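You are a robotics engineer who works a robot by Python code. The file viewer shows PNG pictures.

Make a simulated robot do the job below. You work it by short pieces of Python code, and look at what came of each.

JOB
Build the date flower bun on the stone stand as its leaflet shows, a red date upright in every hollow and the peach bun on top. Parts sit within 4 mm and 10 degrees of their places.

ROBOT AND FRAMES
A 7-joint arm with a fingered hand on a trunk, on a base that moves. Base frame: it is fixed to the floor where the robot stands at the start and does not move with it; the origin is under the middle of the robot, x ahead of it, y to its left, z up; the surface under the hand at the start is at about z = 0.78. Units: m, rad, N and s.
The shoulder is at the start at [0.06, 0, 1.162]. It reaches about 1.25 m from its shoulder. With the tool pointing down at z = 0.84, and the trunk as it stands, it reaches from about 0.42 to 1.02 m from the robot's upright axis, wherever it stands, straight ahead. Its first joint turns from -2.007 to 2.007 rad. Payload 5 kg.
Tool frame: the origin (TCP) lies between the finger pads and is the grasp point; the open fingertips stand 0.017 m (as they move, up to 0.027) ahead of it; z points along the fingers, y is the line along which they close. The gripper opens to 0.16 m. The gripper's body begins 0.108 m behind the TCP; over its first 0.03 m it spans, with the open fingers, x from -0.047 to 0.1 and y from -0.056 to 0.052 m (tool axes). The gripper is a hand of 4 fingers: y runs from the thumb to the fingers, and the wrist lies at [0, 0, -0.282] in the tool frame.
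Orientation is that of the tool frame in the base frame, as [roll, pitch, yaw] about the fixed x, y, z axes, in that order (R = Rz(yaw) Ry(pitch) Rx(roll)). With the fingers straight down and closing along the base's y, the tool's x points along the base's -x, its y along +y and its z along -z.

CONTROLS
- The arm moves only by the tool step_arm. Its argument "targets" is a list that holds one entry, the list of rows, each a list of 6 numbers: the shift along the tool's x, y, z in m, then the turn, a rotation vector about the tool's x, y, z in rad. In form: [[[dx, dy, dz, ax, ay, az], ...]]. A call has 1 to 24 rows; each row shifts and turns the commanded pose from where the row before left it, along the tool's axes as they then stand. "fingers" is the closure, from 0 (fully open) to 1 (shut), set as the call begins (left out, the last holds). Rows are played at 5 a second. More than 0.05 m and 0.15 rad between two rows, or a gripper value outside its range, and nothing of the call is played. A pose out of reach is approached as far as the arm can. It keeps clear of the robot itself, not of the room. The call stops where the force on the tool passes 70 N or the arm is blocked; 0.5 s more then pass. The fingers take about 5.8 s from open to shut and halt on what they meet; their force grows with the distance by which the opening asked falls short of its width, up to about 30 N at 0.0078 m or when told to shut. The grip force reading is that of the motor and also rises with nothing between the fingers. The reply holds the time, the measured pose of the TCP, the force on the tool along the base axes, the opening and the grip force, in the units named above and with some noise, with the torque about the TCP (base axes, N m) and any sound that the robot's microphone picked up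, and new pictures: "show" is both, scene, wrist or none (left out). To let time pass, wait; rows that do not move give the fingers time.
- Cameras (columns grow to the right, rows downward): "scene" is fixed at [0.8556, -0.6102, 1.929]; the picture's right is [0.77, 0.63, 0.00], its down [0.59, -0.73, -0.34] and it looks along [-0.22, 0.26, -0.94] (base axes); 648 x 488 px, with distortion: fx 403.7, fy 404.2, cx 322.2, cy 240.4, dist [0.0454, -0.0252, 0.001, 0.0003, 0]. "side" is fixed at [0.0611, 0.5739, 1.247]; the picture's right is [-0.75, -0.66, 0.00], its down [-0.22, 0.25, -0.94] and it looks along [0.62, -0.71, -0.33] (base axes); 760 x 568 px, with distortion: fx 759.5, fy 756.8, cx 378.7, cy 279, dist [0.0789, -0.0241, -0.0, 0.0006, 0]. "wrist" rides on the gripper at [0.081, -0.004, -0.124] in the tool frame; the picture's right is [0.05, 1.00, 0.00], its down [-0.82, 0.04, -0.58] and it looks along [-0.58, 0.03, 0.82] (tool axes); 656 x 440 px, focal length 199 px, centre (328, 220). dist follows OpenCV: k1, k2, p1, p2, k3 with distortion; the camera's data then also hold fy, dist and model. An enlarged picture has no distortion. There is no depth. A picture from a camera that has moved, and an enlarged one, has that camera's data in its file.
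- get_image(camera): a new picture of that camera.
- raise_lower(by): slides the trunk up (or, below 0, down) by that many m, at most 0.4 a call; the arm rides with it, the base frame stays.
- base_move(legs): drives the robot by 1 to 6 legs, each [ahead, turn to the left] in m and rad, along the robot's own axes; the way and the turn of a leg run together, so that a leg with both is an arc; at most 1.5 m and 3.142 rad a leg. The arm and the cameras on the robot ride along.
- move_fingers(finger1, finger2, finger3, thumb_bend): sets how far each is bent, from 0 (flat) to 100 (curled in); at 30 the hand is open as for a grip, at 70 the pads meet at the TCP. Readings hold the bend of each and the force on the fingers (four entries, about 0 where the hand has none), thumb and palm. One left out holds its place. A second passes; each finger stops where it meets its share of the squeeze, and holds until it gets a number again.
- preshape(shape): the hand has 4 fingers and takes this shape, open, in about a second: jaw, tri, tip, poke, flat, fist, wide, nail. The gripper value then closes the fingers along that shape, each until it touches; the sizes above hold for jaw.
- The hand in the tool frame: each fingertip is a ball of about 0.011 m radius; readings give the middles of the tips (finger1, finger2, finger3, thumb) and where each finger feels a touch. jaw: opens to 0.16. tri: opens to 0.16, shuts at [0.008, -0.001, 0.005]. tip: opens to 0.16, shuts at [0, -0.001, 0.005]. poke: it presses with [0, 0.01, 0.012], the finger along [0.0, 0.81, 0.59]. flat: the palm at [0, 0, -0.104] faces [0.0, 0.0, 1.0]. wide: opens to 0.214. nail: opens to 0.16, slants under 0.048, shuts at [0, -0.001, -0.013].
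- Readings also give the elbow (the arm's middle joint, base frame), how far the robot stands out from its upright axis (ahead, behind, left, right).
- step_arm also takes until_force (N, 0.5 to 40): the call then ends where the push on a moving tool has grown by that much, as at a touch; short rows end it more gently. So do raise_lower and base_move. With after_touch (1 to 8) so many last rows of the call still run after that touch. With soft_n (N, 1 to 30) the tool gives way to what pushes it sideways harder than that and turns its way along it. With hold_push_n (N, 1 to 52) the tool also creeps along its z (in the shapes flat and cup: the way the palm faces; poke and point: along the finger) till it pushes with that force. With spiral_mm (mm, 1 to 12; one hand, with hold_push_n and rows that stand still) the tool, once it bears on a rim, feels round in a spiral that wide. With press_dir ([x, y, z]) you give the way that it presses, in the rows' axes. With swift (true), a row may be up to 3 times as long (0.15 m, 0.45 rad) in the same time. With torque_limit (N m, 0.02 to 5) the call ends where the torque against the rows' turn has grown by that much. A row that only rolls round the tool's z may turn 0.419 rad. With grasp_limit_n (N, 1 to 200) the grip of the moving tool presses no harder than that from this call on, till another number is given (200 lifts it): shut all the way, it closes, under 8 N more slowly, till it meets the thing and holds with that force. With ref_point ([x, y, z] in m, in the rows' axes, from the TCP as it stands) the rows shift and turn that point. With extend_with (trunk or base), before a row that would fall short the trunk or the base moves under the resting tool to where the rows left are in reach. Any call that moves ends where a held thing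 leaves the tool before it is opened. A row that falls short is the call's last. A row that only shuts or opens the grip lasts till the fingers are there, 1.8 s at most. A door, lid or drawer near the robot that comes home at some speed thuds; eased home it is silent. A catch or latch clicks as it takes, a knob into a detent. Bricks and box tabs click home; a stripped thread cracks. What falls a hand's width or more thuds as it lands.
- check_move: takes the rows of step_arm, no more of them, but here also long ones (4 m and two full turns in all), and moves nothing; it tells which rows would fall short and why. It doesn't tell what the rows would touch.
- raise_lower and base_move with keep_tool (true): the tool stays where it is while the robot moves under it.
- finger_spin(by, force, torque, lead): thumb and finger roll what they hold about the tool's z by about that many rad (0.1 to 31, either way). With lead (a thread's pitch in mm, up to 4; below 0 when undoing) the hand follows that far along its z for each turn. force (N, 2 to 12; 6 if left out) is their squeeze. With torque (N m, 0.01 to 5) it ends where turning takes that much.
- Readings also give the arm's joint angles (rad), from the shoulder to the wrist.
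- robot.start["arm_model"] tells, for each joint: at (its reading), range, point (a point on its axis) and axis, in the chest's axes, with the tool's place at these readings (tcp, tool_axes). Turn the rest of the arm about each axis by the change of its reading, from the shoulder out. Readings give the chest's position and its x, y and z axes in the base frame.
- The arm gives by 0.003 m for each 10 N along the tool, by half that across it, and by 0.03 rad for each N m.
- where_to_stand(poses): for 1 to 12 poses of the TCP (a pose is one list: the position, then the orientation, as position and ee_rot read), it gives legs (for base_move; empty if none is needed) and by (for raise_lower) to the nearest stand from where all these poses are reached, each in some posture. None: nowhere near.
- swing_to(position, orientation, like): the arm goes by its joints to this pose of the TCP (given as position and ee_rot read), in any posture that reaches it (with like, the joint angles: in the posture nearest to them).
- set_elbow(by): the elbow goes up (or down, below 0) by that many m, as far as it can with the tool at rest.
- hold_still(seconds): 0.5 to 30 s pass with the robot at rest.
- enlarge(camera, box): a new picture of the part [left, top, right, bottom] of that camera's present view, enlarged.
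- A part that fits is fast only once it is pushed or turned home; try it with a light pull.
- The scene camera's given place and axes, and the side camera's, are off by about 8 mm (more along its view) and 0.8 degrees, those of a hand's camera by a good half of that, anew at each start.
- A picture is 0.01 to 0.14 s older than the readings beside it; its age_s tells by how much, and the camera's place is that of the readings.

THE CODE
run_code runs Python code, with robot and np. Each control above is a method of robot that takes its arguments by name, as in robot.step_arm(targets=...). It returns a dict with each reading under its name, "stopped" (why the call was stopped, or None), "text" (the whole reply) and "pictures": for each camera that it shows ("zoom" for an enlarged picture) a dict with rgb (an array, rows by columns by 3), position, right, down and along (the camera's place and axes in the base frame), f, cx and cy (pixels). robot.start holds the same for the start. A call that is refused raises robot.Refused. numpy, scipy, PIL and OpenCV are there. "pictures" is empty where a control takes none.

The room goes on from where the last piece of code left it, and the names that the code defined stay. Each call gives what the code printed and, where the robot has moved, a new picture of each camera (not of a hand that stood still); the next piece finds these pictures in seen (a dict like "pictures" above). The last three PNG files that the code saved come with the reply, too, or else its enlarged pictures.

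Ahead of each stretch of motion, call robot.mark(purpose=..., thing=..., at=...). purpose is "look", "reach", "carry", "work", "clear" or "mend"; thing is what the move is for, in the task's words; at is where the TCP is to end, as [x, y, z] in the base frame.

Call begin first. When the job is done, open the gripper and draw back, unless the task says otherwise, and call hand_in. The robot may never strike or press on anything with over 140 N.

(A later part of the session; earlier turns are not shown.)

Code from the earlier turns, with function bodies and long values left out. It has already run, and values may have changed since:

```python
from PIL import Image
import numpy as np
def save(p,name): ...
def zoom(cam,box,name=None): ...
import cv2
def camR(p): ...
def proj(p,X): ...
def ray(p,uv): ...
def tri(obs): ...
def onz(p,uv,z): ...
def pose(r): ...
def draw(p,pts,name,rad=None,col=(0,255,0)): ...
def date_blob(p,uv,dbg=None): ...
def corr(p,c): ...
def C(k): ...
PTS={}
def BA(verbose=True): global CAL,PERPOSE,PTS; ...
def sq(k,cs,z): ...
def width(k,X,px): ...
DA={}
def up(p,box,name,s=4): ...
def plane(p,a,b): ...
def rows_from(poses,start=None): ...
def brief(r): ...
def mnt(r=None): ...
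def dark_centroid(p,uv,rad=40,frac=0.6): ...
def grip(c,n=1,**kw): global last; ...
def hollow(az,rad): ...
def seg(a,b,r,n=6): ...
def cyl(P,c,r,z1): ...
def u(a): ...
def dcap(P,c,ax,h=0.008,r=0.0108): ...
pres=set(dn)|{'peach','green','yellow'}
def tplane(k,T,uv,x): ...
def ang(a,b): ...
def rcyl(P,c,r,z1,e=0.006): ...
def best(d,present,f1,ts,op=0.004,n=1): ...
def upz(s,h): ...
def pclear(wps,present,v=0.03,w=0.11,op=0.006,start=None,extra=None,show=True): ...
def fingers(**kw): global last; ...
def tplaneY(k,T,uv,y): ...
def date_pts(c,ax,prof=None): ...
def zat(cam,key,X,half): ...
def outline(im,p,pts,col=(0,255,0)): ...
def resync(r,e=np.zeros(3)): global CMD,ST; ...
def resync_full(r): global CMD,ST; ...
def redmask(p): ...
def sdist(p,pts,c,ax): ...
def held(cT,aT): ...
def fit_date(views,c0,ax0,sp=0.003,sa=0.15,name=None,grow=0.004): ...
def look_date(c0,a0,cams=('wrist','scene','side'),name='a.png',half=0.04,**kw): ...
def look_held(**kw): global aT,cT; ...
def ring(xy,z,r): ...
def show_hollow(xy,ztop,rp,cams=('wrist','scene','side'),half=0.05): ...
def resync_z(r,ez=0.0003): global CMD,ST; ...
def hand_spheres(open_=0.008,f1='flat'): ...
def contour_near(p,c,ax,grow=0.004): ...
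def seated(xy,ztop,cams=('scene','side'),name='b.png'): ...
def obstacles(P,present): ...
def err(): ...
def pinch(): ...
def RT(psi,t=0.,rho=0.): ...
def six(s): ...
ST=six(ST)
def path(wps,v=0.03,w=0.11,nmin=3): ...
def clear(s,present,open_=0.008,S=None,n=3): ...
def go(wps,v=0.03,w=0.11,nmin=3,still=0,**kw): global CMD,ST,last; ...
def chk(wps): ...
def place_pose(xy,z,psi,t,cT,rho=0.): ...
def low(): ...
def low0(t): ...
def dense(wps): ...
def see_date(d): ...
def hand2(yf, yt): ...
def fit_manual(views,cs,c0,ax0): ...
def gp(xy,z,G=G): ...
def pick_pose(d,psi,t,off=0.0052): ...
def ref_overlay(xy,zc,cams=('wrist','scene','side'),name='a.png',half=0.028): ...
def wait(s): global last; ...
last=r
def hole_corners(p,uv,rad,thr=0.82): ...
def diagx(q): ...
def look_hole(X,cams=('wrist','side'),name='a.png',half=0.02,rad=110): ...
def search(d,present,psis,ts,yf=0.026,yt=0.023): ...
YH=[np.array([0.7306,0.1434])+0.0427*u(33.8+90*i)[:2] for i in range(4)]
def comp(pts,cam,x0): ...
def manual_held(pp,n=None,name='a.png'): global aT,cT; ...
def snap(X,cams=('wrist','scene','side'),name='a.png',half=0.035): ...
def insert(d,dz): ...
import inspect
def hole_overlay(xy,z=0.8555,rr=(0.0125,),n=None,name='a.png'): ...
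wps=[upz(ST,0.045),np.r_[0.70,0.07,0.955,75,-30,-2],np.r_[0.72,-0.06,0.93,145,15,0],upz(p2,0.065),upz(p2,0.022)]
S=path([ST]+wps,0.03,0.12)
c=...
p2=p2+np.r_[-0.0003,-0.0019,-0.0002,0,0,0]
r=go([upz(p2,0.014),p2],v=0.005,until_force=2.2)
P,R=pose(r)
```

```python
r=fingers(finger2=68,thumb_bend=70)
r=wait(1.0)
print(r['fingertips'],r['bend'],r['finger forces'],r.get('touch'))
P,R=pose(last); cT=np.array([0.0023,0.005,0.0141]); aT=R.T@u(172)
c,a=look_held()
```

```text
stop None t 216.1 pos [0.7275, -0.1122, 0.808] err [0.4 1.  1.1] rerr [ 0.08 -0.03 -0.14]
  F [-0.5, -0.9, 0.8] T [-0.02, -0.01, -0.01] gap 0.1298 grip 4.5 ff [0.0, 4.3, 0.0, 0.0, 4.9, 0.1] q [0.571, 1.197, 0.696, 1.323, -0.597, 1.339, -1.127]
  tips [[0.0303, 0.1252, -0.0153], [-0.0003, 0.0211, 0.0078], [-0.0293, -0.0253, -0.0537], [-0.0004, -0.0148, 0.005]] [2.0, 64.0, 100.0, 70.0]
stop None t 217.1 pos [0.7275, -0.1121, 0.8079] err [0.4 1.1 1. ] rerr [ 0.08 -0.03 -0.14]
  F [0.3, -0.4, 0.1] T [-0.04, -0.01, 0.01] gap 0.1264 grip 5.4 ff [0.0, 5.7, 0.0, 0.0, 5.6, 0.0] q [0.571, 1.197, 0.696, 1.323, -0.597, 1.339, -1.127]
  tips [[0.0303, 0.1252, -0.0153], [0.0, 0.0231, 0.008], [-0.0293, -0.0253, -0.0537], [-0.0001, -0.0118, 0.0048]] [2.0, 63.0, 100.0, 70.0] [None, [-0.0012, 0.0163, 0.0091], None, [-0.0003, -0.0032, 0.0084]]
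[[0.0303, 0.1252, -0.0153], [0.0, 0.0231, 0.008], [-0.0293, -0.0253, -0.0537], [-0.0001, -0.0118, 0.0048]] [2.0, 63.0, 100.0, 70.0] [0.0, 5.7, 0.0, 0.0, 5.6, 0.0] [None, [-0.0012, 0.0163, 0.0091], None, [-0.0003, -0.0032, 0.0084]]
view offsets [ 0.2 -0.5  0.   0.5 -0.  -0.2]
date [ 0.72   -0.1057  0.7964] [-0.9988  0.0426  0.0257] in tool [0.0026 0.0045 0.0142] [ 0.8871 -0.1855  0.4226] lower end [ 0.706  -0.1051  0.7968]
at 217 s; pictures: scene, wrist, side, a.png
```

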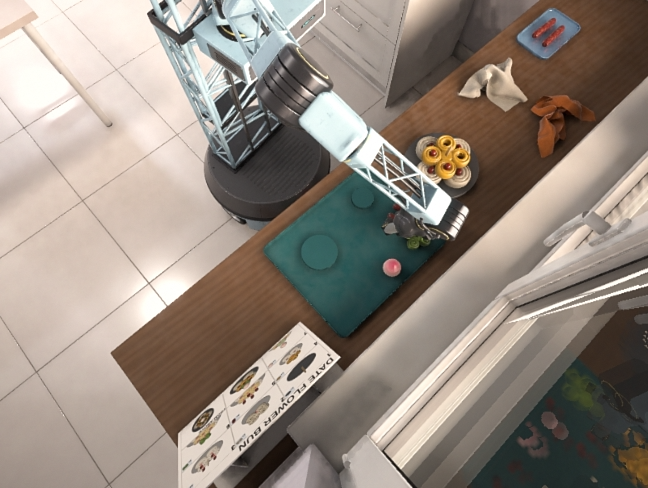

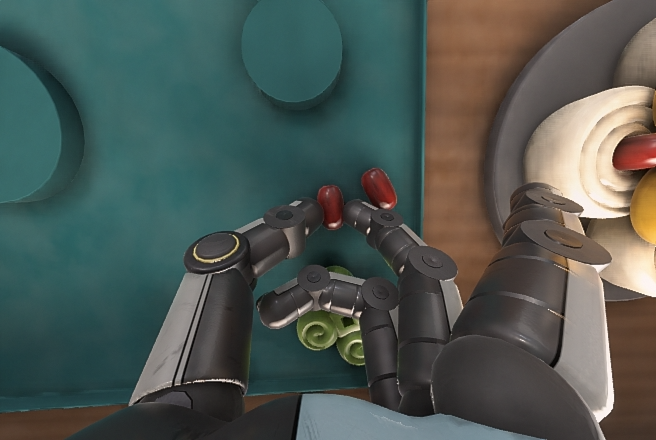

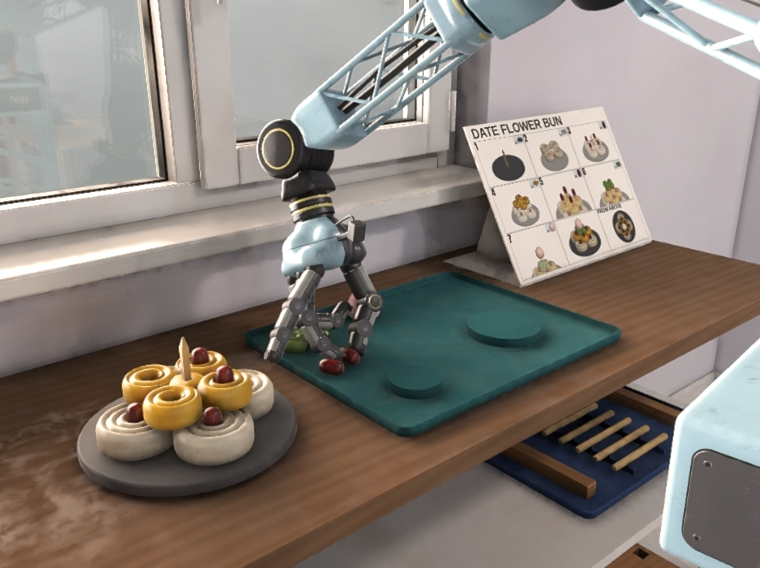

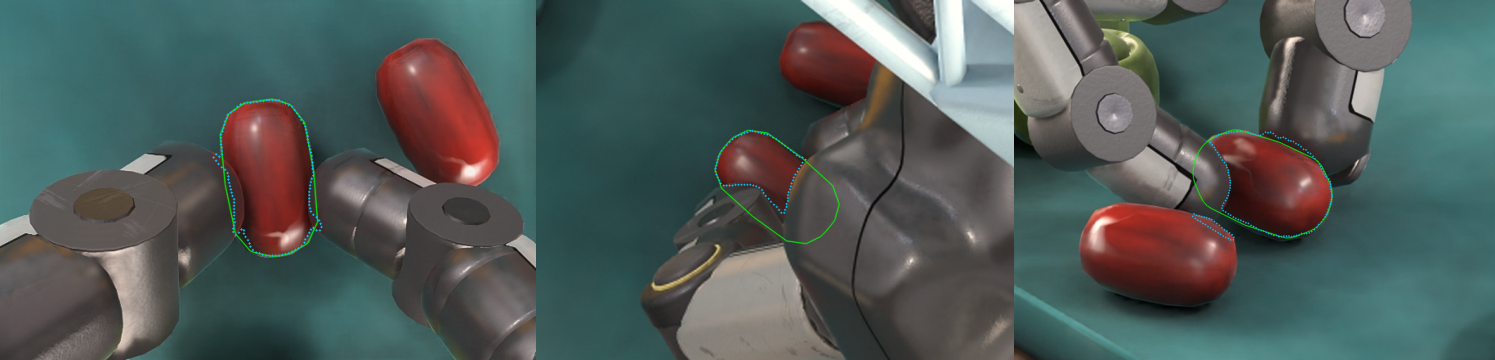

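```python
pres.discard('d2')
for psi in (95,105,115,125):
  for t,rho in ((-62,-3),(-62,-6),(-62,-9),(-59,-6)):
    R_=RT(psi,t,rho); a=R_@aT
    s=place_pose(YH[1],0.854,psi,t,low(),rho)
    print(psi,t,rho,'tilt',np.degrees(np.arccos(-a[2])).round(1),clear(s,pres,S=hand2(0.0231,0.0118),n=5),clear(s,pres,S=hand2(0.033,0.026),n=2), (s[:3]+R_@[0,0,-0.282]).round(3))
```

```text
95 -62 -3 tilt 8.1 [('Y', 3), ('W1', 22), ('skewer', 27), ('W2', 28), ('W', 29)] [('Y', 3), ('W1', 21)] [0.674 0.437 1.007]
95 -62 -6 tilt 5.3 [('Y', 2), ('W1', 24), ('skewer', 27), ('W2', 27), ('W', 28)] [('Y', 1), ('W1', 22)] [0.666 0.436 1.006]
95 -62 -9 tilt 3.0 [('Y', 1), ('W1', 25), ('W2', 26), ('W', 27), ('skewer', 27)] [('Y', 0), ('W2', 21)] [0.658 0.435 1.005]
95 -59 -6 tilt 7.2 [('Y', 2), ('W1', 24), ('skewer', 26), ('W2', 27), ('W', 28)] [('Y', 2), ('W2', 22)] [0.665 0.428 1.019]
105 -62 -3 tilt 8.1 [('Y', 3), ('W1', 22), ('W2', 26), ('W', 29), ('skewer', 30)] [('Y', 3), ('W1', 20)] [0.63  0.427 1.007]
105 -62 -6 tilt 5.3 [('Y', 2), ('W1', 23), ('W2', 25), ('W', 28), ('skewer', 30)] [('Y', 1), ('W2', 19)] [0.622 0.425 1.006]
105 -62 -9 tilt 3.0 [('Y', 1), ('W1', 24), ('W2', 24), ('W', 27), ('skewer', 30)] [('Y', 0), ('W2', 18)] [0.614 0.423 1.005]
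105 -59 -6 tilt 7.2 [('Y', 2), ('W1', 24), ('W2', 25), ('W', 28), ('skewer', 29)] [('Y', 2), ('W2', 19)] [0.623 0.417 1.019]
115 -62 -3 tilt 8.1 [('Y', 3), ('W1', 22), ('W2', 25), ('W', 29), ('skewer', 33)] [('Y', 2), ('W2', 19)] [0.588 0.41  1.007]
115 -62 -6 tilt 5.3 [('Y', 2), ('W1', 23), ('W2', 24), ('W', 28), ('skewer', 33)] [('Y', 1), ('W2', 17)] [0.58  0.407 1.006]
115 -62 -9 tilt 3.0 [('Y', 1), ('W2', 22), ('W1', 25), ('W', 27), ('skewer', 33)] [('Y', 0), ('W2', 15)] [0.573 0.403 1.005]
115 -59 -6 tilt 7.2 [('Y', 2), ('W1', 23), ('W2', 24), ('W', 28), ('skewer', 32)] [('Y', 1), ('W2', 17)] [0.583 0.398 1.019]
125 -62 -3 tilt 8.1 [('Y', 3), ('W1', 22), ('W2', 23), ('W', 29), ('skewer', 35)] [('Y', 2), ('W2', 17)] [0.549 0.386 1.007]
125 -62 -6 tilt 5.3 [('Y', 2), ('W2', 22), ('W1', 24), ('W', 28), ('Y2', 34)] [('Y', 1), ('W2', 15)] [0.543 0.381 1.006]
125 -62 -9 tilt 3.0 [('Y', 1), ('W2', 21), ('W1', 25), ('W', 27), ('Y2', 33)] [('Y', 0), ('W2', 14)] [0.536 0.377 1.005]
125 -59 -6 tilt 7.2 [('Y', 2), ('W2', 22), ('W1', 24), ('W', 28), ('Y2', 33)] [('Y', 1), ('W2', 15)] [0.546 0.374 1.019]
at 217 s; pictures: none, as the robot has not moved
```

```python
print(obstacles(np.array([[0.7,0,0.9]]),pres).keys())
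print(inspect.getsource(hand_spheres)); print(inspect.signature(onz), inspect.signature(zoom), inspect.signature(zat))
h=place_pose(YH[1],0.871,105,-62,low(),-5)
S_=hand2(0.0231,0.0118); s=upz(h,-0.018); W_=s[:3]+S_[:,:3]@RT(*s[3:]).T
o=np.argsort(W_[:,2]-S_[:,3])[:6]; print(np.c_[W_[o],S_[o,3]])
p=zat('scene','sc_cl',np.array([0.68,0.34,0.79]),0.13); im=p['rgb'].copy(); pc=C('sc_cl')
for w_,r_ in zip(W_[o],S_[o,3]):
    q=np.ravel(proj(pc,np.r_[w_[:2],0.785])); cv2.circle(im,(int(q[0]),int(q[1])),5,(0,255,0),-1)
Image.fromarray(im).save('a.png')
```

```text
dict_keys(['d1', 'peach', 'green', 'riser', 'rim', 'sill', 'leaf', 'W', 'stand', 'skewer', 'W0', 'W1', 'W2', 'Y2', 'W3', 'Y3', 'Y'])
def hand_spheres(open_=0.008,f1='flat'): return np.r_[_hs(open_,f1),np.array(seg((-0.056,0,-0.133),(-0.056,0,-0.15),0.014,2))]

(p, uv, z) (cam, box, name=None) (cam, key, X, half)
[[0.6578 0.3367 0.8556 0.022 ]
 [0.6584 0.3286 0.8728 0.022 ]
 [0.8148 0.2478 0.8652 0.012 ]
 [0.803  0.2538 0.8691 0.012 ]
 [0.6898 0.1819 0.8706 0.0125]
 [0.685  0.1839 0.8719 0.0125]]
at 217 s; pictures: a.png
```

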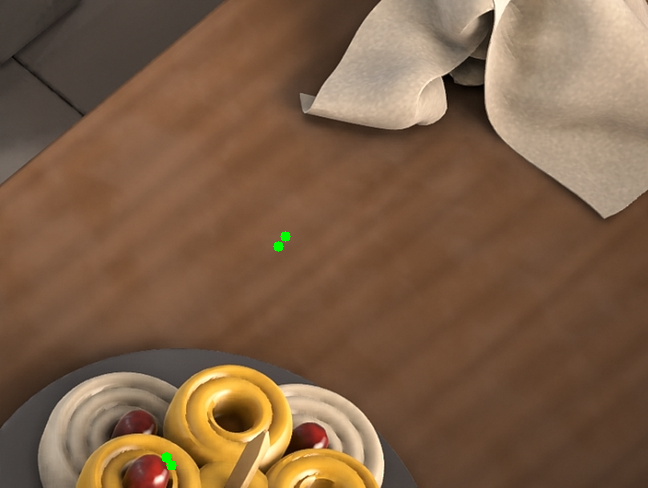

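```python
wps=[upz(ST,0.028),np.r_[0.72,-0.085,0.905,155,15,0],np.r_[0.695,0.06,0.96,122,-28,-2],upz(h,0.055)+np.r_[0,-0.005,0,0,3,0],h]
m=pclear(wps,pres,v=0.03,w=0.10,op=0.002,extra=held(cT,aT))
S=path([ST]+wps,0.03,0.10); print(len(S)); chk(S[-24:])
```

```text
clear [('d1', (7, 0.02)), ('green', (9, 0.02)), ('Y', (9, 1.0)), ('W', (23, 0.02)), ('skewer', (26, 0.93)), ('stand', (30, 0.02))] rows 24
24
every row is in reach
at 217 s; pictures: scene, wrist, side
```

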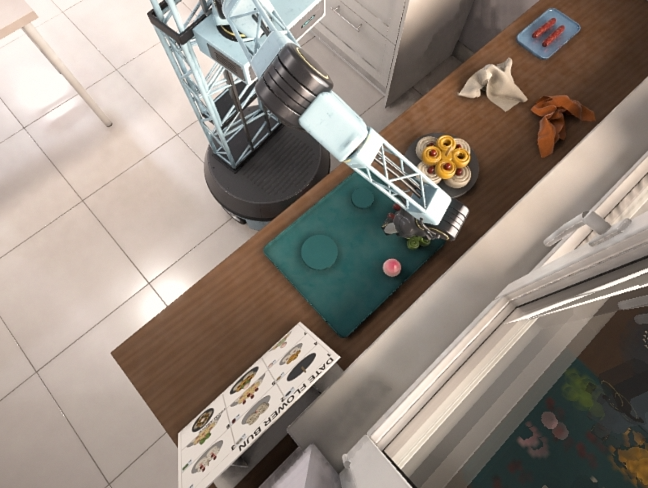

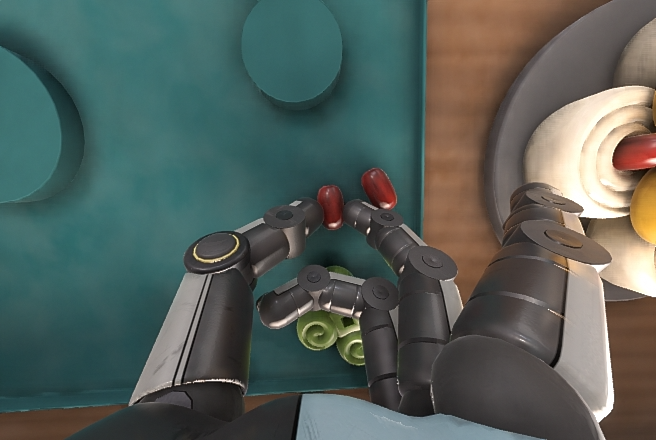

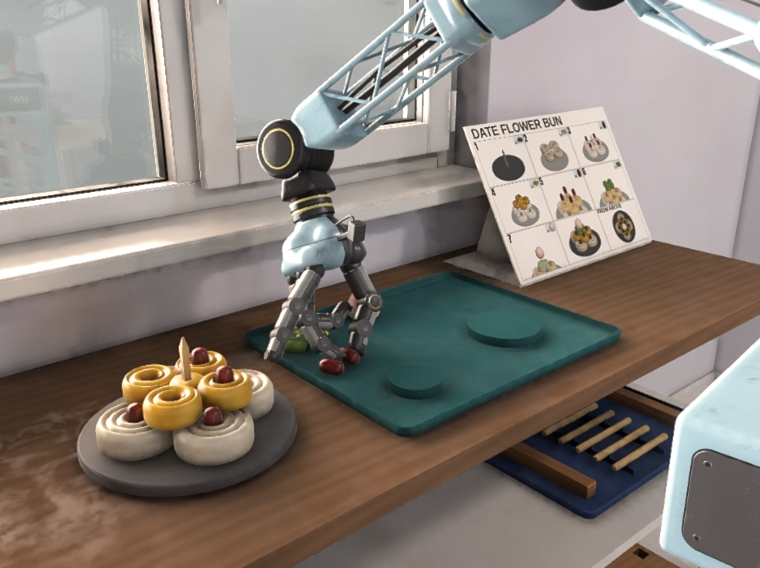

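```python
robot.mark(purpose='carry',thing='red date',at=[float(x) for x in upz(h,-0.017)[:3]])
r=go(wps,v=0.03,w=0.10)
P,R=pose(r); print(r['fingertips'],P+R@cT, P+R@low(), YH[1], r['elbow']); snap(P+R@cT)
```

```text
stop None t 222.3 pos [0.7007, 0.1891, 0.8923] err [0.6 0.8 0.8] rerr [-0.06  0.07 -0.2 ]
  F [-0.1, 0.1, -0.4] T [-0.04, 0.05, 0.0] gap 0.126 grip 5.1 ff [0.0, 5.7, 0.0, 0.1, 5.3, 0.0] q [-0.571, 0.99, 0.103, 1.632, -1.105, 1.368, 1.192]
[[0.0303, 0.1252, -0.0153], [0.0, 0.0231, 0.008], [-0.0293, -0.0253, -0.0537], [-0.0001, -0.0118, 0.0048]] [0.7087 0.1795 0.8838] [0.7074 0.1797 0.8718] [0.7068 0.1789] [0.4292, 0.2431, 1.3975]
at 222 s; pictures: scene, wrist, side, a.png
```

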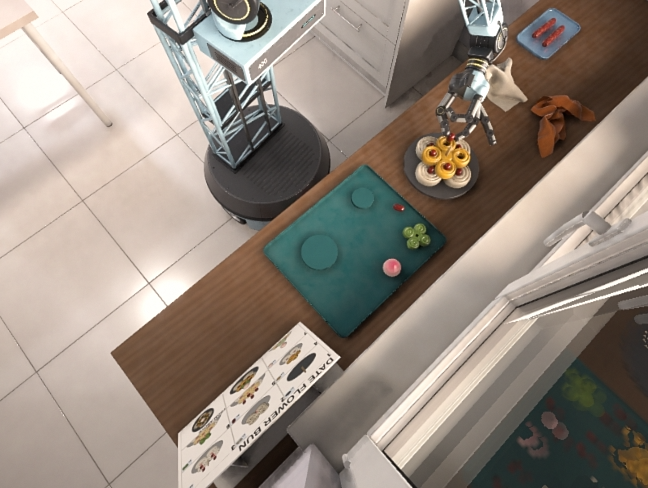

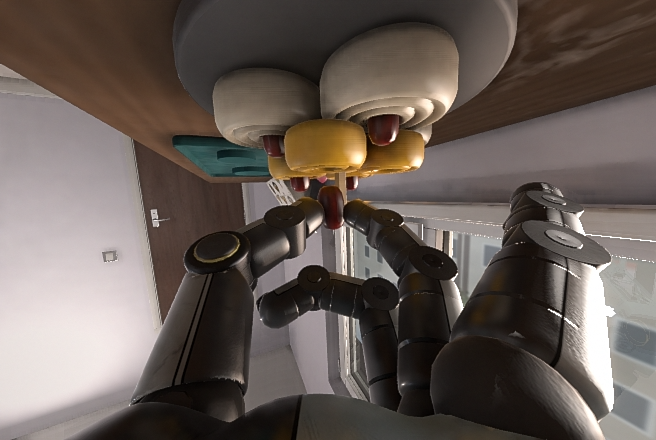

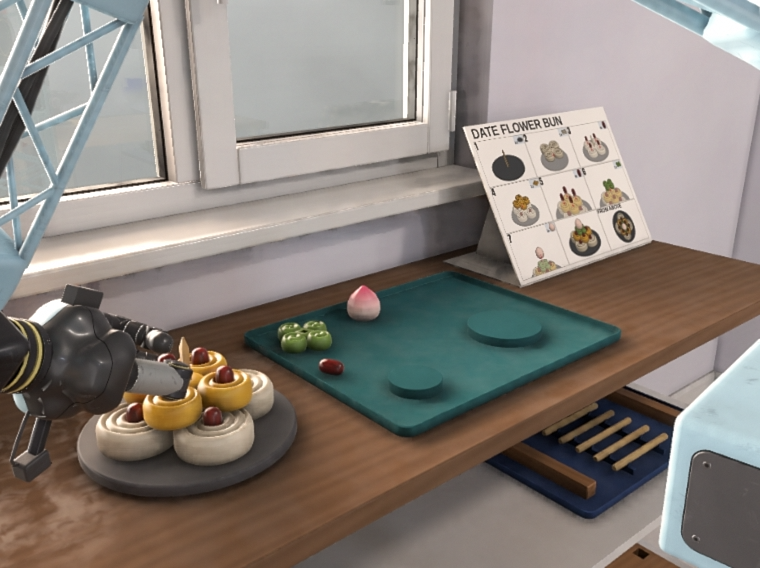

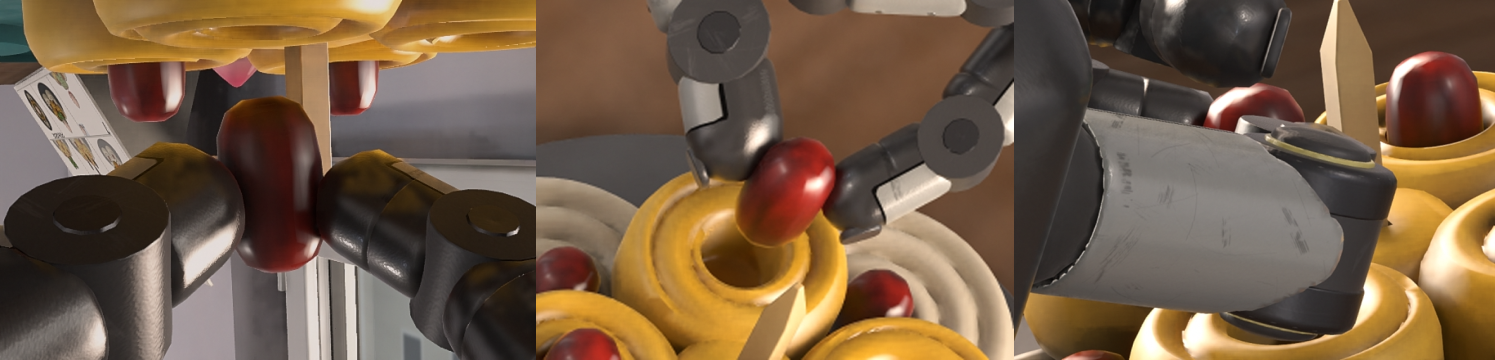

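```python
c,a=manual_held([('wrist',0,[(265,99),(240,102),(225,116),(217,140),(218,158),(292,101),(308,116),(318,140),(321,170),(320,245),(305,266),(280,272),(255,268),(240,250)]),
 ('scene',536,[(797,138),(775,146),(755,168),(742,190),(736,215),(746,237),(768,246),(792,240),(812,220),(830,193),(835,165),(822,145)]),
 ('side',1014,[(1208,115),(1220,95),(1255,83),(1285,90),(1302,112)])],name='b.png')
print(YH[1]); hole_overlay(YH[1])
```

```text
cost 9.959745881842018
date [0.7095 0.1783 0.8848] [-0.094  -0.0039 -0.9956] tool [0.0011 0.0051 0.0149] [ 0.8787 -0.1769  0.4434] low [0.7086 0.1783 0.8749]
[0.7068 0.1789]
at 222 s; pictures: b.png, a.png
```

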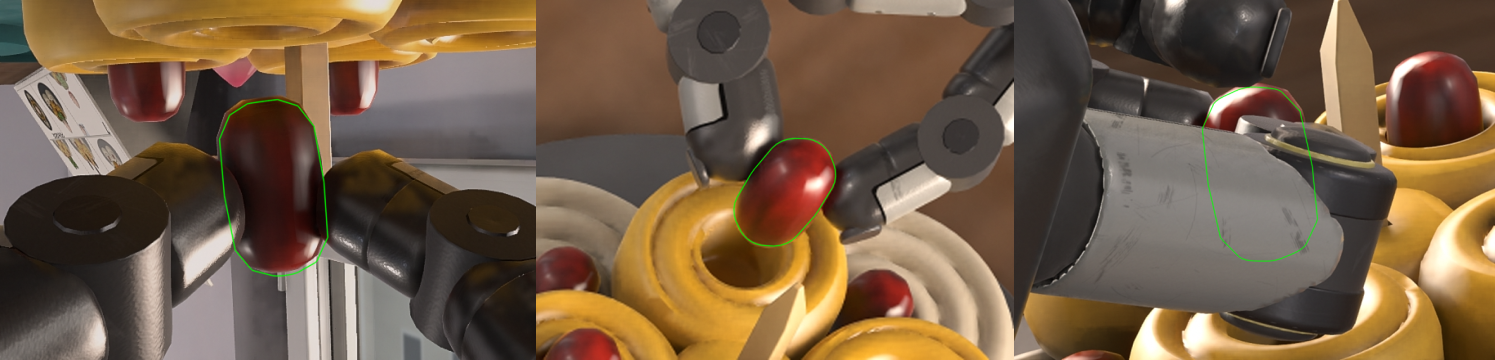

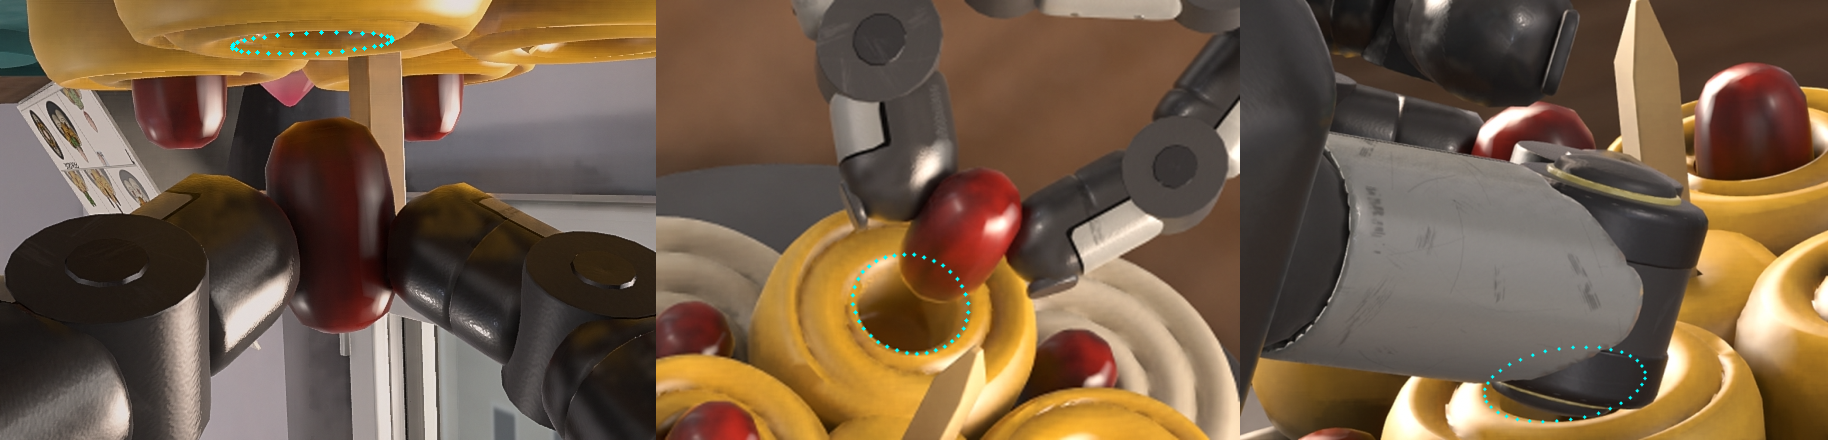

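```python
d=[-0.0021,0.0008]
print(clear(ST+np.r_[d,-0.0175,0,0,0],pres,S=hand2(0.0231,0.0118),n=4))
insert(d,0.0175)
```

```text
[('Y', 2), ('W1', 23), ('W2', 25), ('W', 28)]
stop None t 223.9 pos [0.6985, 0.1886, 0.8733] err [ 0.5 -0.5 -0.7] rerr [ 0.04  0.13 -0.24]
  F [0.3, -0.2, 0.3] T [0.04, 0.02, 0.02] gap 0.126 grip 5.0 ff [0.1, 5.7, 0.0, 0.0, 5.4, 0.0] q [-0.576, 1.016, 0.098, 1.627, -1.105, 1.354, 1.211]
[[0.0303, 0.1252, -0.0153], [0.0, 0.0231, 0.008], [-0.0293, -0.0253, -0.0537], [-0.0001, -0.0118, 0.0048]] [2.0, 62.0, 100.0, 70.0] [None, [-0.0019, 0.0165, 0.0086], None, [-0.0016, -0.0023, 0.0091]]
date centre [0.7073 0.1778 0.8658]
at 224 s; pictures: scene, wrist, side, a.png
```

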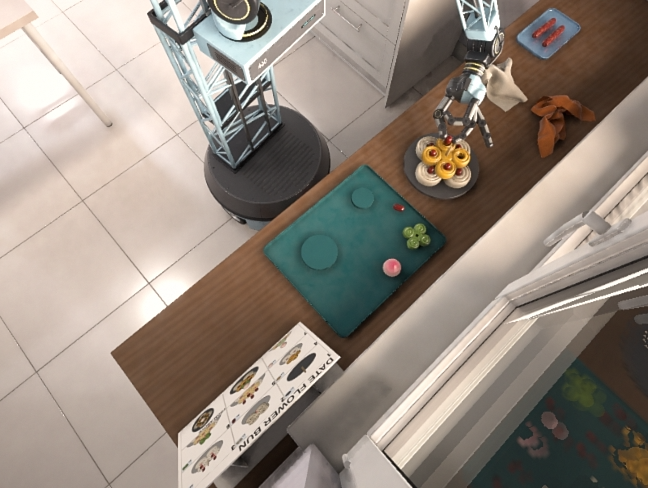

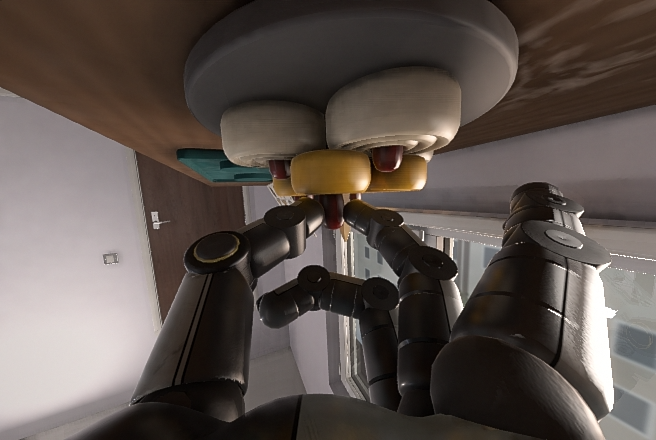

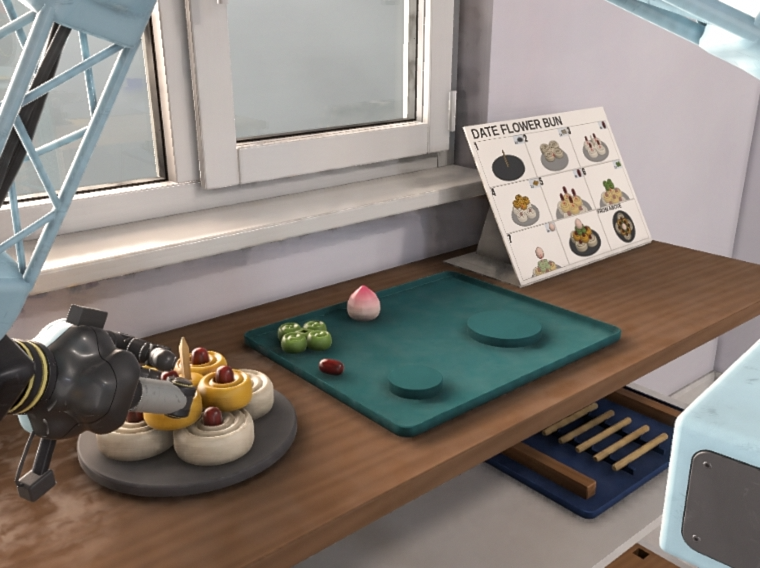

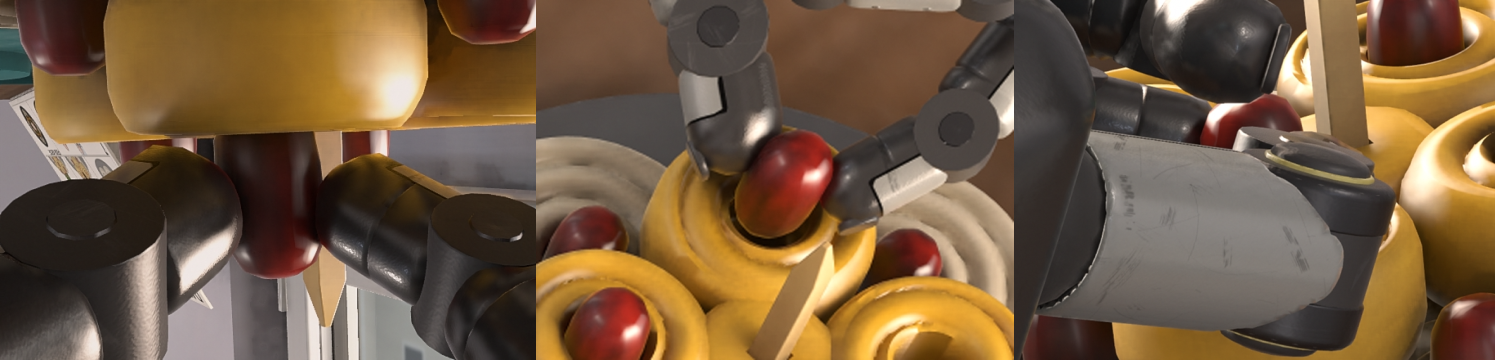

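```python
robot.mark(purpose='clear',thing='red date',at=[float(x) for x in upz(ST,0.045)[:3]])
r=fingers(finger2=60,thumb_bend=64)
ref_overlay(YH[1],0.8535)
```

```text
stop None t 225.1 pos [0.6985, 0.1886, 0.8734] err [ 0.5 -0.5 -0.6] rerr [ 0.05  0.08 -0.14]
  F [-0.9, 0.2, -0.2] T [-0.01, -0.03, 0.02] gap 0.1381 grip 0.0 ff [0.0, 0.0, 0.1, 0.0, 0.0, 0.0] q [-0.576, 1.016, 0.099, 1.627, -1.105, 1.354, 1.211]
  tips [[0.0303, 0.1252, -0.0153], [-0.0003, 0.0301, 0.0072], [-0.0293, -0.0253, -0.0537], [-0.0002, -0.0243, 0.0038]] [2.0, 60.0, 100.0, 64.0]
at 225 s; pictures: scene, wrist, side, a.png
```

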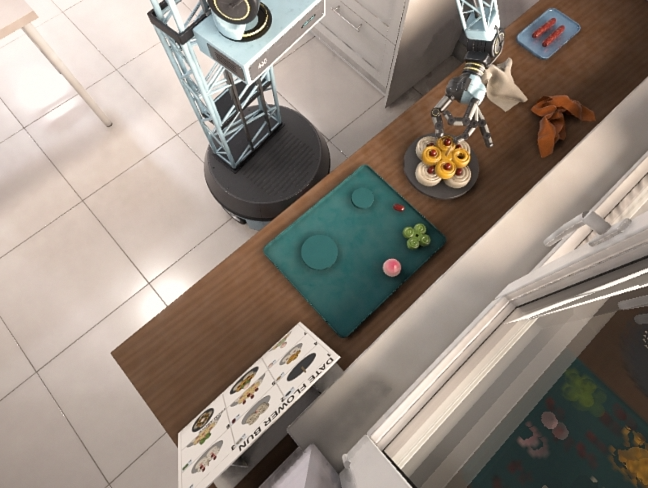

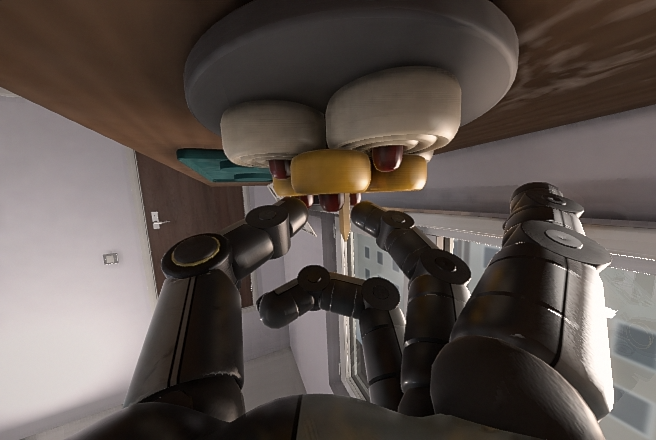

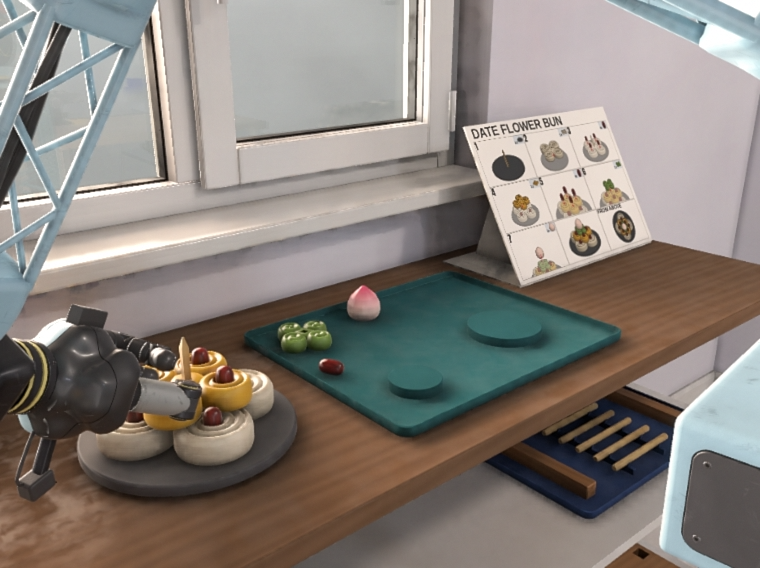

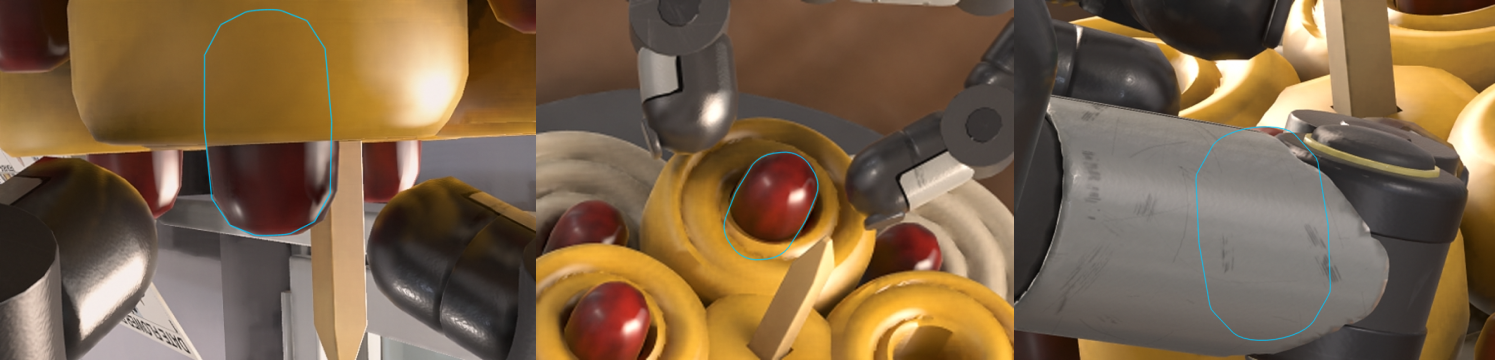

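```python
pres.add('Y1')
c,a=look_date(PTS['d1'],u(DA['d1']),cams=('scene','side'),name='a.png'); print(c,np.degrees(np.arctan2(a[1],a[0])))
for psi in (16,20,23):
  for t in (36,39,42):
    s=pick_pose('d1',psi,t,0.0065); print(psi,t,s[:3],clear(s,pres-{'d1'},S=hand2(0.030,0.0243),n=4))
cT0=np.array([0.001,0.006,0.015])
for psi in (45,55,65,75,85):
    aT0=np.array([np.cos(np.radians(40)),-0.06,np.sin(np.radians(40))])
    s=place_pose(YH[0],0.854,psi,-50,cT0+0.012*aT0,-2); print(psi,clear(s,pres,S=hand2(0.024,0.012),n=4),clear(s,pres,S=hand2(0.031,0.025),n=3),(s[:3]+RT(*s[3:])@[0,0,-0.282]).round(3))
```

```text
view offsets [ 0.  -0.1  0.   0. ]
[ 0.7141 -0.0669  0.7957] 18.448201520644737
16 36 [ 0.704  -0.0671  0.8062] [('rim', 2), ('riser', 15), ('stand', 43), ('green', 45)]
16 39 [ 0.7038 -0.0671  0.8058] [('rim', 1), ('riser', 12), ('stand', 43), ('green', 45)]
16 42 [ 0.7036 -0.0672  0.8054] [('rim', 1), ('riser', 9), ('stand', 43), ('green', 45)]
20 36 [ 0.704  -0.0677  0.8062] [('rim', 3), ('riser', 15), ('green', 43), ('stand', 46)]
20 39 [ 0.7038 -0.0678  0.8058] [('rim', 2), ('riser', 12), ('green', 43), ('stand', 46)]
20 42 [ 0.7036 -0.0679  0.8054] [('rim', 2), ('riser', 10), ('green', 43), ('stand', 46)]
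23 36 [ 0.7041 -0.0682  0.8062] [('rim', 3), ('riser', 15), ('green', 41), ('peach', 46)]
23 39 [ 0.7039 -0.0683  0.8058] [('rim', 3), ('riser', 12), ('green', 41), ('peach', 47)]
23 42 [ 0.7037 -0.0684  0.8054] [('rim', 3), ('riser', 10), ('green', 41), ('peach', 47)]
45 [('Y', 4), ('W1', 22), ('W0', 24), ('W', 30)] [('Y', 4), ('W1', 17), ('W0', 22)] [0.918 0.336 1.057]
55 [('Y', 4), ('W1', 22), ('W0', 26), ('Y1', 27)] [('Y', 4), ('W1', 17), ('Y1', 18)] [0.886 0.36  1.057]
65 [('Y', 4), ('Y1', 21), ('W1', 22), ('skewer', 27)] [('Y', 4), ('Y1', 13), ('W1', 18)] [0.851 0.378 1.057]
75 [('Y', 4), ('Y1', 14), ('W1', 22), ('skewer', 24)] [('Y', 4), ('Y1', 8), ('W1', 19)] [0.813 0.39  1.057]
85 [('Y', 4), ('Y1', 9), ('skewer', 20), ('W1', 23)] [('Y1', 2), ('Y', 4), ('skewer', 17)] [0.774 0.394 1.057]
at 225 s; pictures: a.png
```

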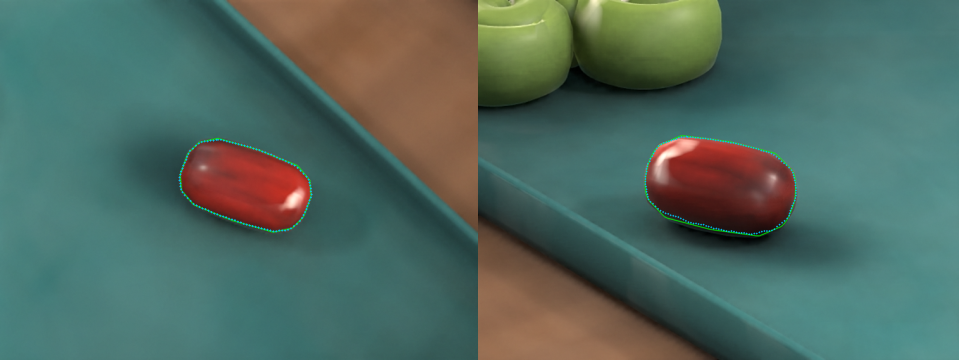

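```python
PTS['d1']=np.array([0.7139,-0.0669,0.796]); DA['d1']=19.0
p1=pick_pose('d1',22,39,0.0063); p1[:3]+=0.001*u(22-90)
wps=[upz(ST,0.05),np.r_[0.695,0.15,0.96,92,-45,-3],np.r_[0.695,0.04,0.965,45,-8,0],np.r_[0.70,-0.05,0.92,24,22,0],upz(p1,0.065),upz(p1,0.022)]
pclear(wps,pres,v=0.03,w=0.11,op=0.008)
S=path([ST]+wps,0.03,0.11); print(len(S)); r_=chk(S[-24:])
```

```text
clear [('Y1', (6, 0.02)), ('Y', (7, 0.02)), ('d1', (17, 1.0)), ('rim', (18, 1.0)), ('W2', (22, 0.02)), ('W1', (25, 0.02))] rows 27
27
every row is in reach
at 225 s; pictures: scene, wrist, side
```

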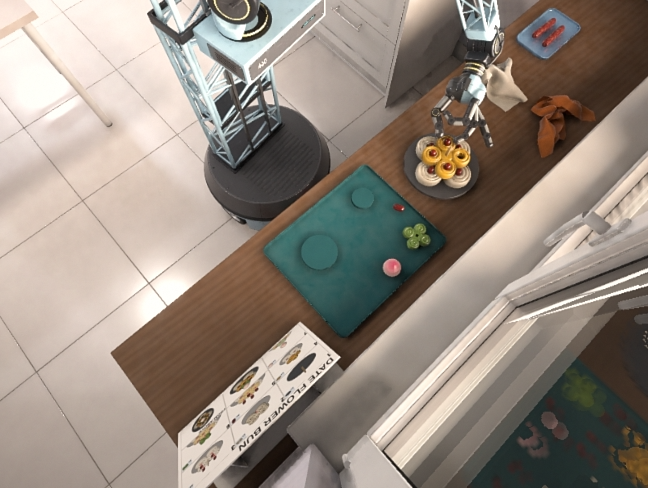

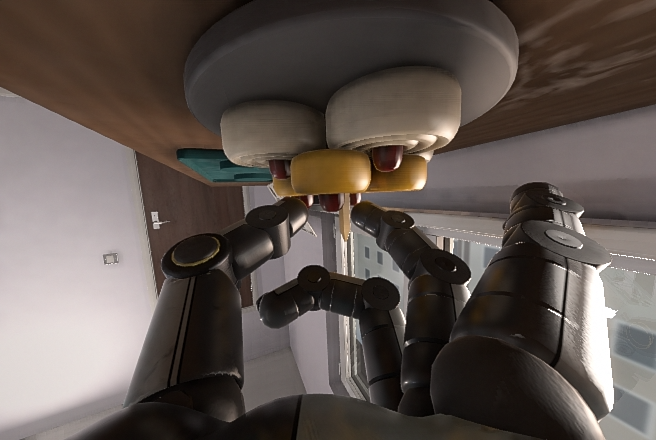

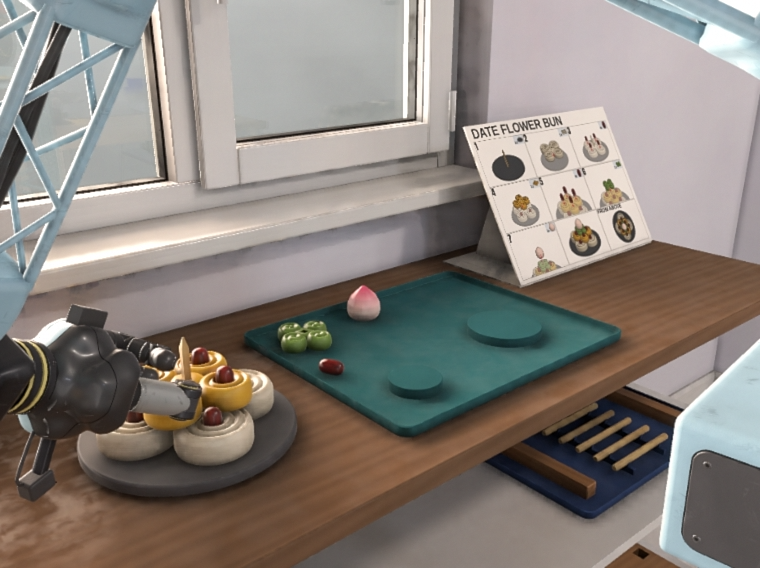

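```python
r=go(wps[:2],v=0.022,w=0.11)
if not r['stopped']:
    robot.mark(purpose='reach',thing='red date',at=[float(x) for x in p1[:3]])
    r=go(wps[2:],v=0.028,w=0.10)
    c,a=see_date('d1'); P,R=pose(last); print('date in tool if lowered', R.T@(c-(P-[0,0,0.022])), r['fingertips'])
```

```text
stop None t 227.2 pos [0.6938, 0.1504, 0.9612] err [-1.2  0.4  1.2] rerr [ 0.    0.02 -0.04]
  F [0.2, -0.2, -0.1] T [0.01, 0.0, -0.01] gap 0.1383 grip 0.0 ff [0.1, 0.0, 0.0, 0.1, 0.0, 0.0] q [-0.38, 0.789, 0.188, 1.669, -0.869, 1.281, 1.047]
stop None t 232.3 pos [0.7049, -0.0695, 0.8283] err [ 0.3 -0.5  0.5] rerr [-0.1  -0.06  0.08]
  F [-0.6, -0.4, -0.1] T [-0.03, 0.0, 0.02] gap 0.1383 grip 0.0 ff [0.0, 0.0, 0.1, 0.0, 0.0, 0.1] q [0.794, 0.881, 0.597, 2.204, -0.176, -0.326, 0.869]
view offsets [ 0.3  0.5  0.2 -0.1 -0.3  0.2]
d1 [ 0.0002 -0.0003  0.0001] 17.666235717922504
date in tool if lowered [0.0009 0.0013 0.0138] [[0.0303, 0.1252, -0.0153], [0.0004, 0.031, 0.0069], [-0.0293, -0.0253, -0.0537], [-0.0002, -0.0243, 0.0038]]
at 232 s; pictures: scene, wrist, side, a.png
```

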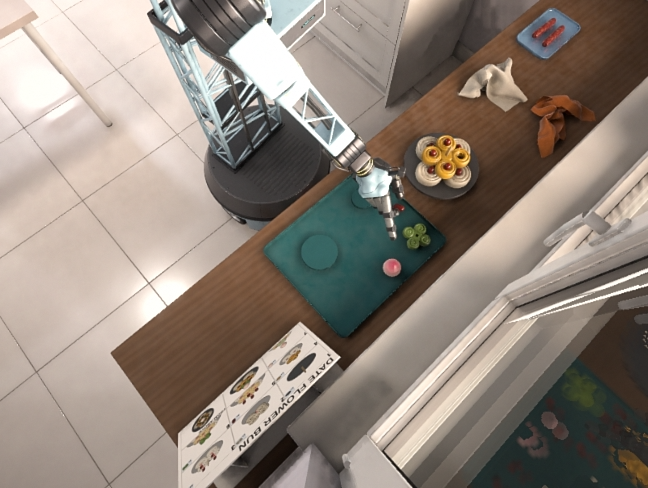

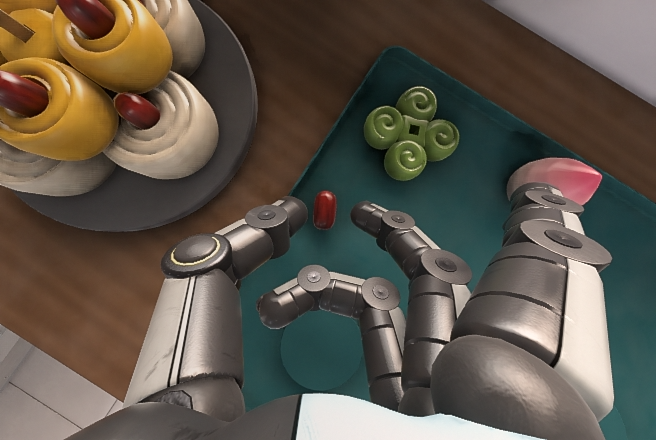

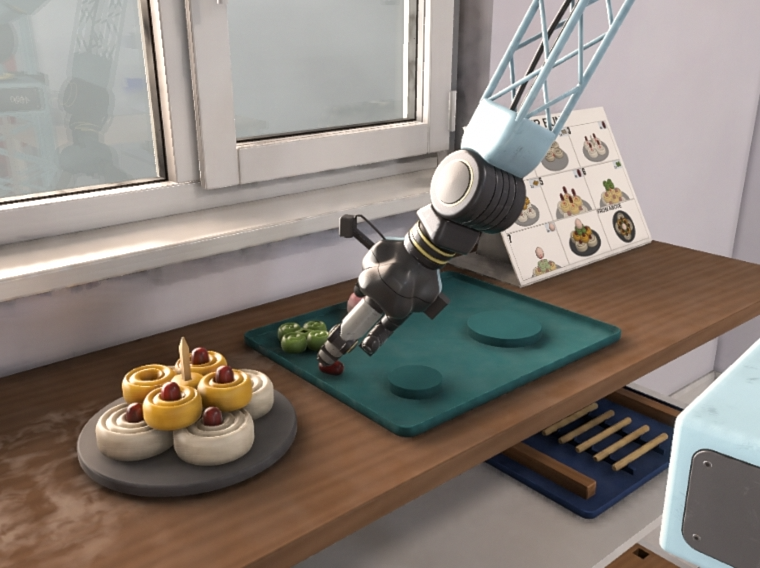

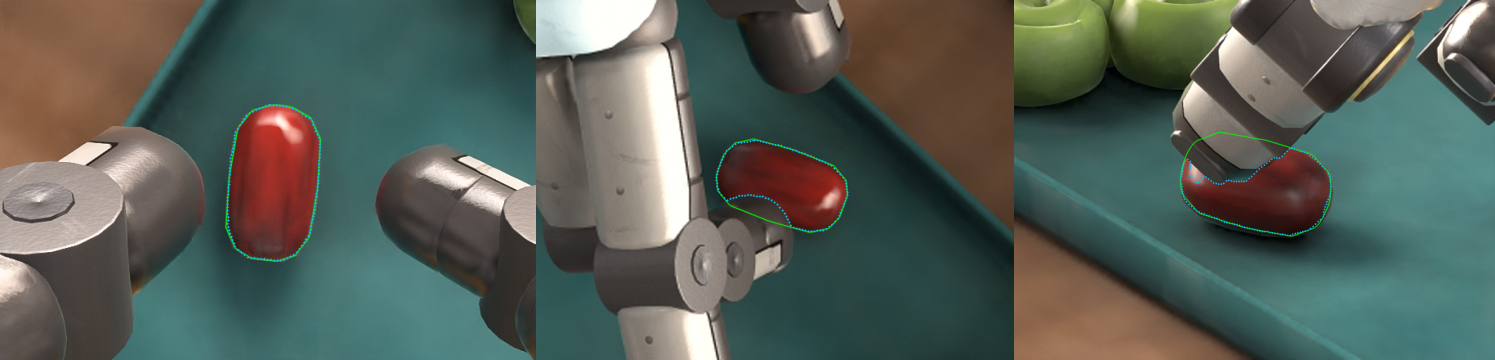

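```python
p1=p1+np.r_[-0.0006,0,-0.0005,0,0,0]
r=go([upz(p1,0.012),p1],v=0.006,until_force=2.5)
if r['stopped']: resync_z(r,0.0)
P,R=pose(r); ct_=R.T@(c-P); print(ct_)
if not r['stopped'] and abs(ct_[0]-0.001)<0.003:
    r=fingers(finger2=68,thumb_bend=70)
    r=wait(1.0)
    print(r['fingertips'],r['bend'],r['finger forces'],r.get('touch'))
    P,R=pose(last); cT=np.array([ct_[0],0.005,ct_[2]]); aT=R.T@u(22)
    c,a=look_held()
```

```text
stop None t 233.9 pos [0.704, -0.071, 0.8064] err [ 0.  -2.   1.1] rerr [-0.18 -0.09  0.01]
  F [0.6, 0.5, -0.3] T [0.04, 0.01, 0.03] gap 0.1383 grip 0.1 ff [0.0, 0.1, 0.1, 0.0, 0.1, 0.0] q [0.784, 0.927, 0.576, 2.192, -0.185, -0.356, 0.855]
[0.0019 0.0003 0.0148]
stop None t 235.2 pos [0.704, -0.0708, 0.8065] err [ 0.  -1.8  1.2] rerr [-0.18 -0.09  0.01]
  F [0.2, -1.3, 0.3] T [-0.02, 0.0, 0.01] gap 0.1282 grip 2.4 ff [0.1, 2.6, 0.0, 0.0, 2.6, 0.1] q [0.784, 0.927, 0.576, 2.192, -0.185, -0.356, 0.855]
  tips [[0.0303, 0.1252, -0.0153], [-0.0001, 0.0237, 0.0085], [-0.0293, -0.0253, -0.0537], [-0.0006, -0.0139, 0.0042]] [2.0, 63.0, 100.0, 70.0]
stop None t 236.2 pos [0.7039, -0.0707, 0.8067] err [-0.1 -1.7  1.4] rerr [-0.1  -0.06  0.08]
  F [-0.5, 0.3, -0.1] T [0.02, 0.0, 0.04] gap 0.1267 grip 4.6 ff [0.0, 4.0, 0.1, 0.0, 4.5, 0.0] q [0.784, 0.927, 0.576, 2.192, -0.185, -0.356, 0.855]
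  tips [[0.0303, 0.1252, -0.0153], [0.0001, 0.0254, 0.0079], [-0.0293, -0.0253, -0.0537], [0.0, -0.0123, 0.0054]] [2.0, 62.0, 100.0, 70.0] [None, [-0.0006, 0.0175, 0.0094], None, [-0.0016, -0.0037, 0.0093]]
[[0.0303, 0.1252, -0.0153], [0.0001, 0.0254, 0.0079], [-0.0293, -0.0253, -0.0537], [0.0, -0.0123, 0.0054]] [2.0, 62.0, 100.0, 70.0] [0.0, 4.0, 0.1, 0.0, 4.5, 0.0] [None, [-0.0006, 0.0175, 0.0094], None, [-0.0016, -0.0037, 0.0093]]
view offsets [-0.   0.7  0.4  0.4 -0.3  0.1]
date [ 0.7158 -0.0725  0.7965] [0.8808 0.4735 0.0037] in tool [0.0016 0.0061 0.0145] [ 0.7749 -0.1076  0.6229] lower end [ 0.7281 -0.0659  0.7965]
at 236 s; pictures: scene, wrist, side, a.png
```

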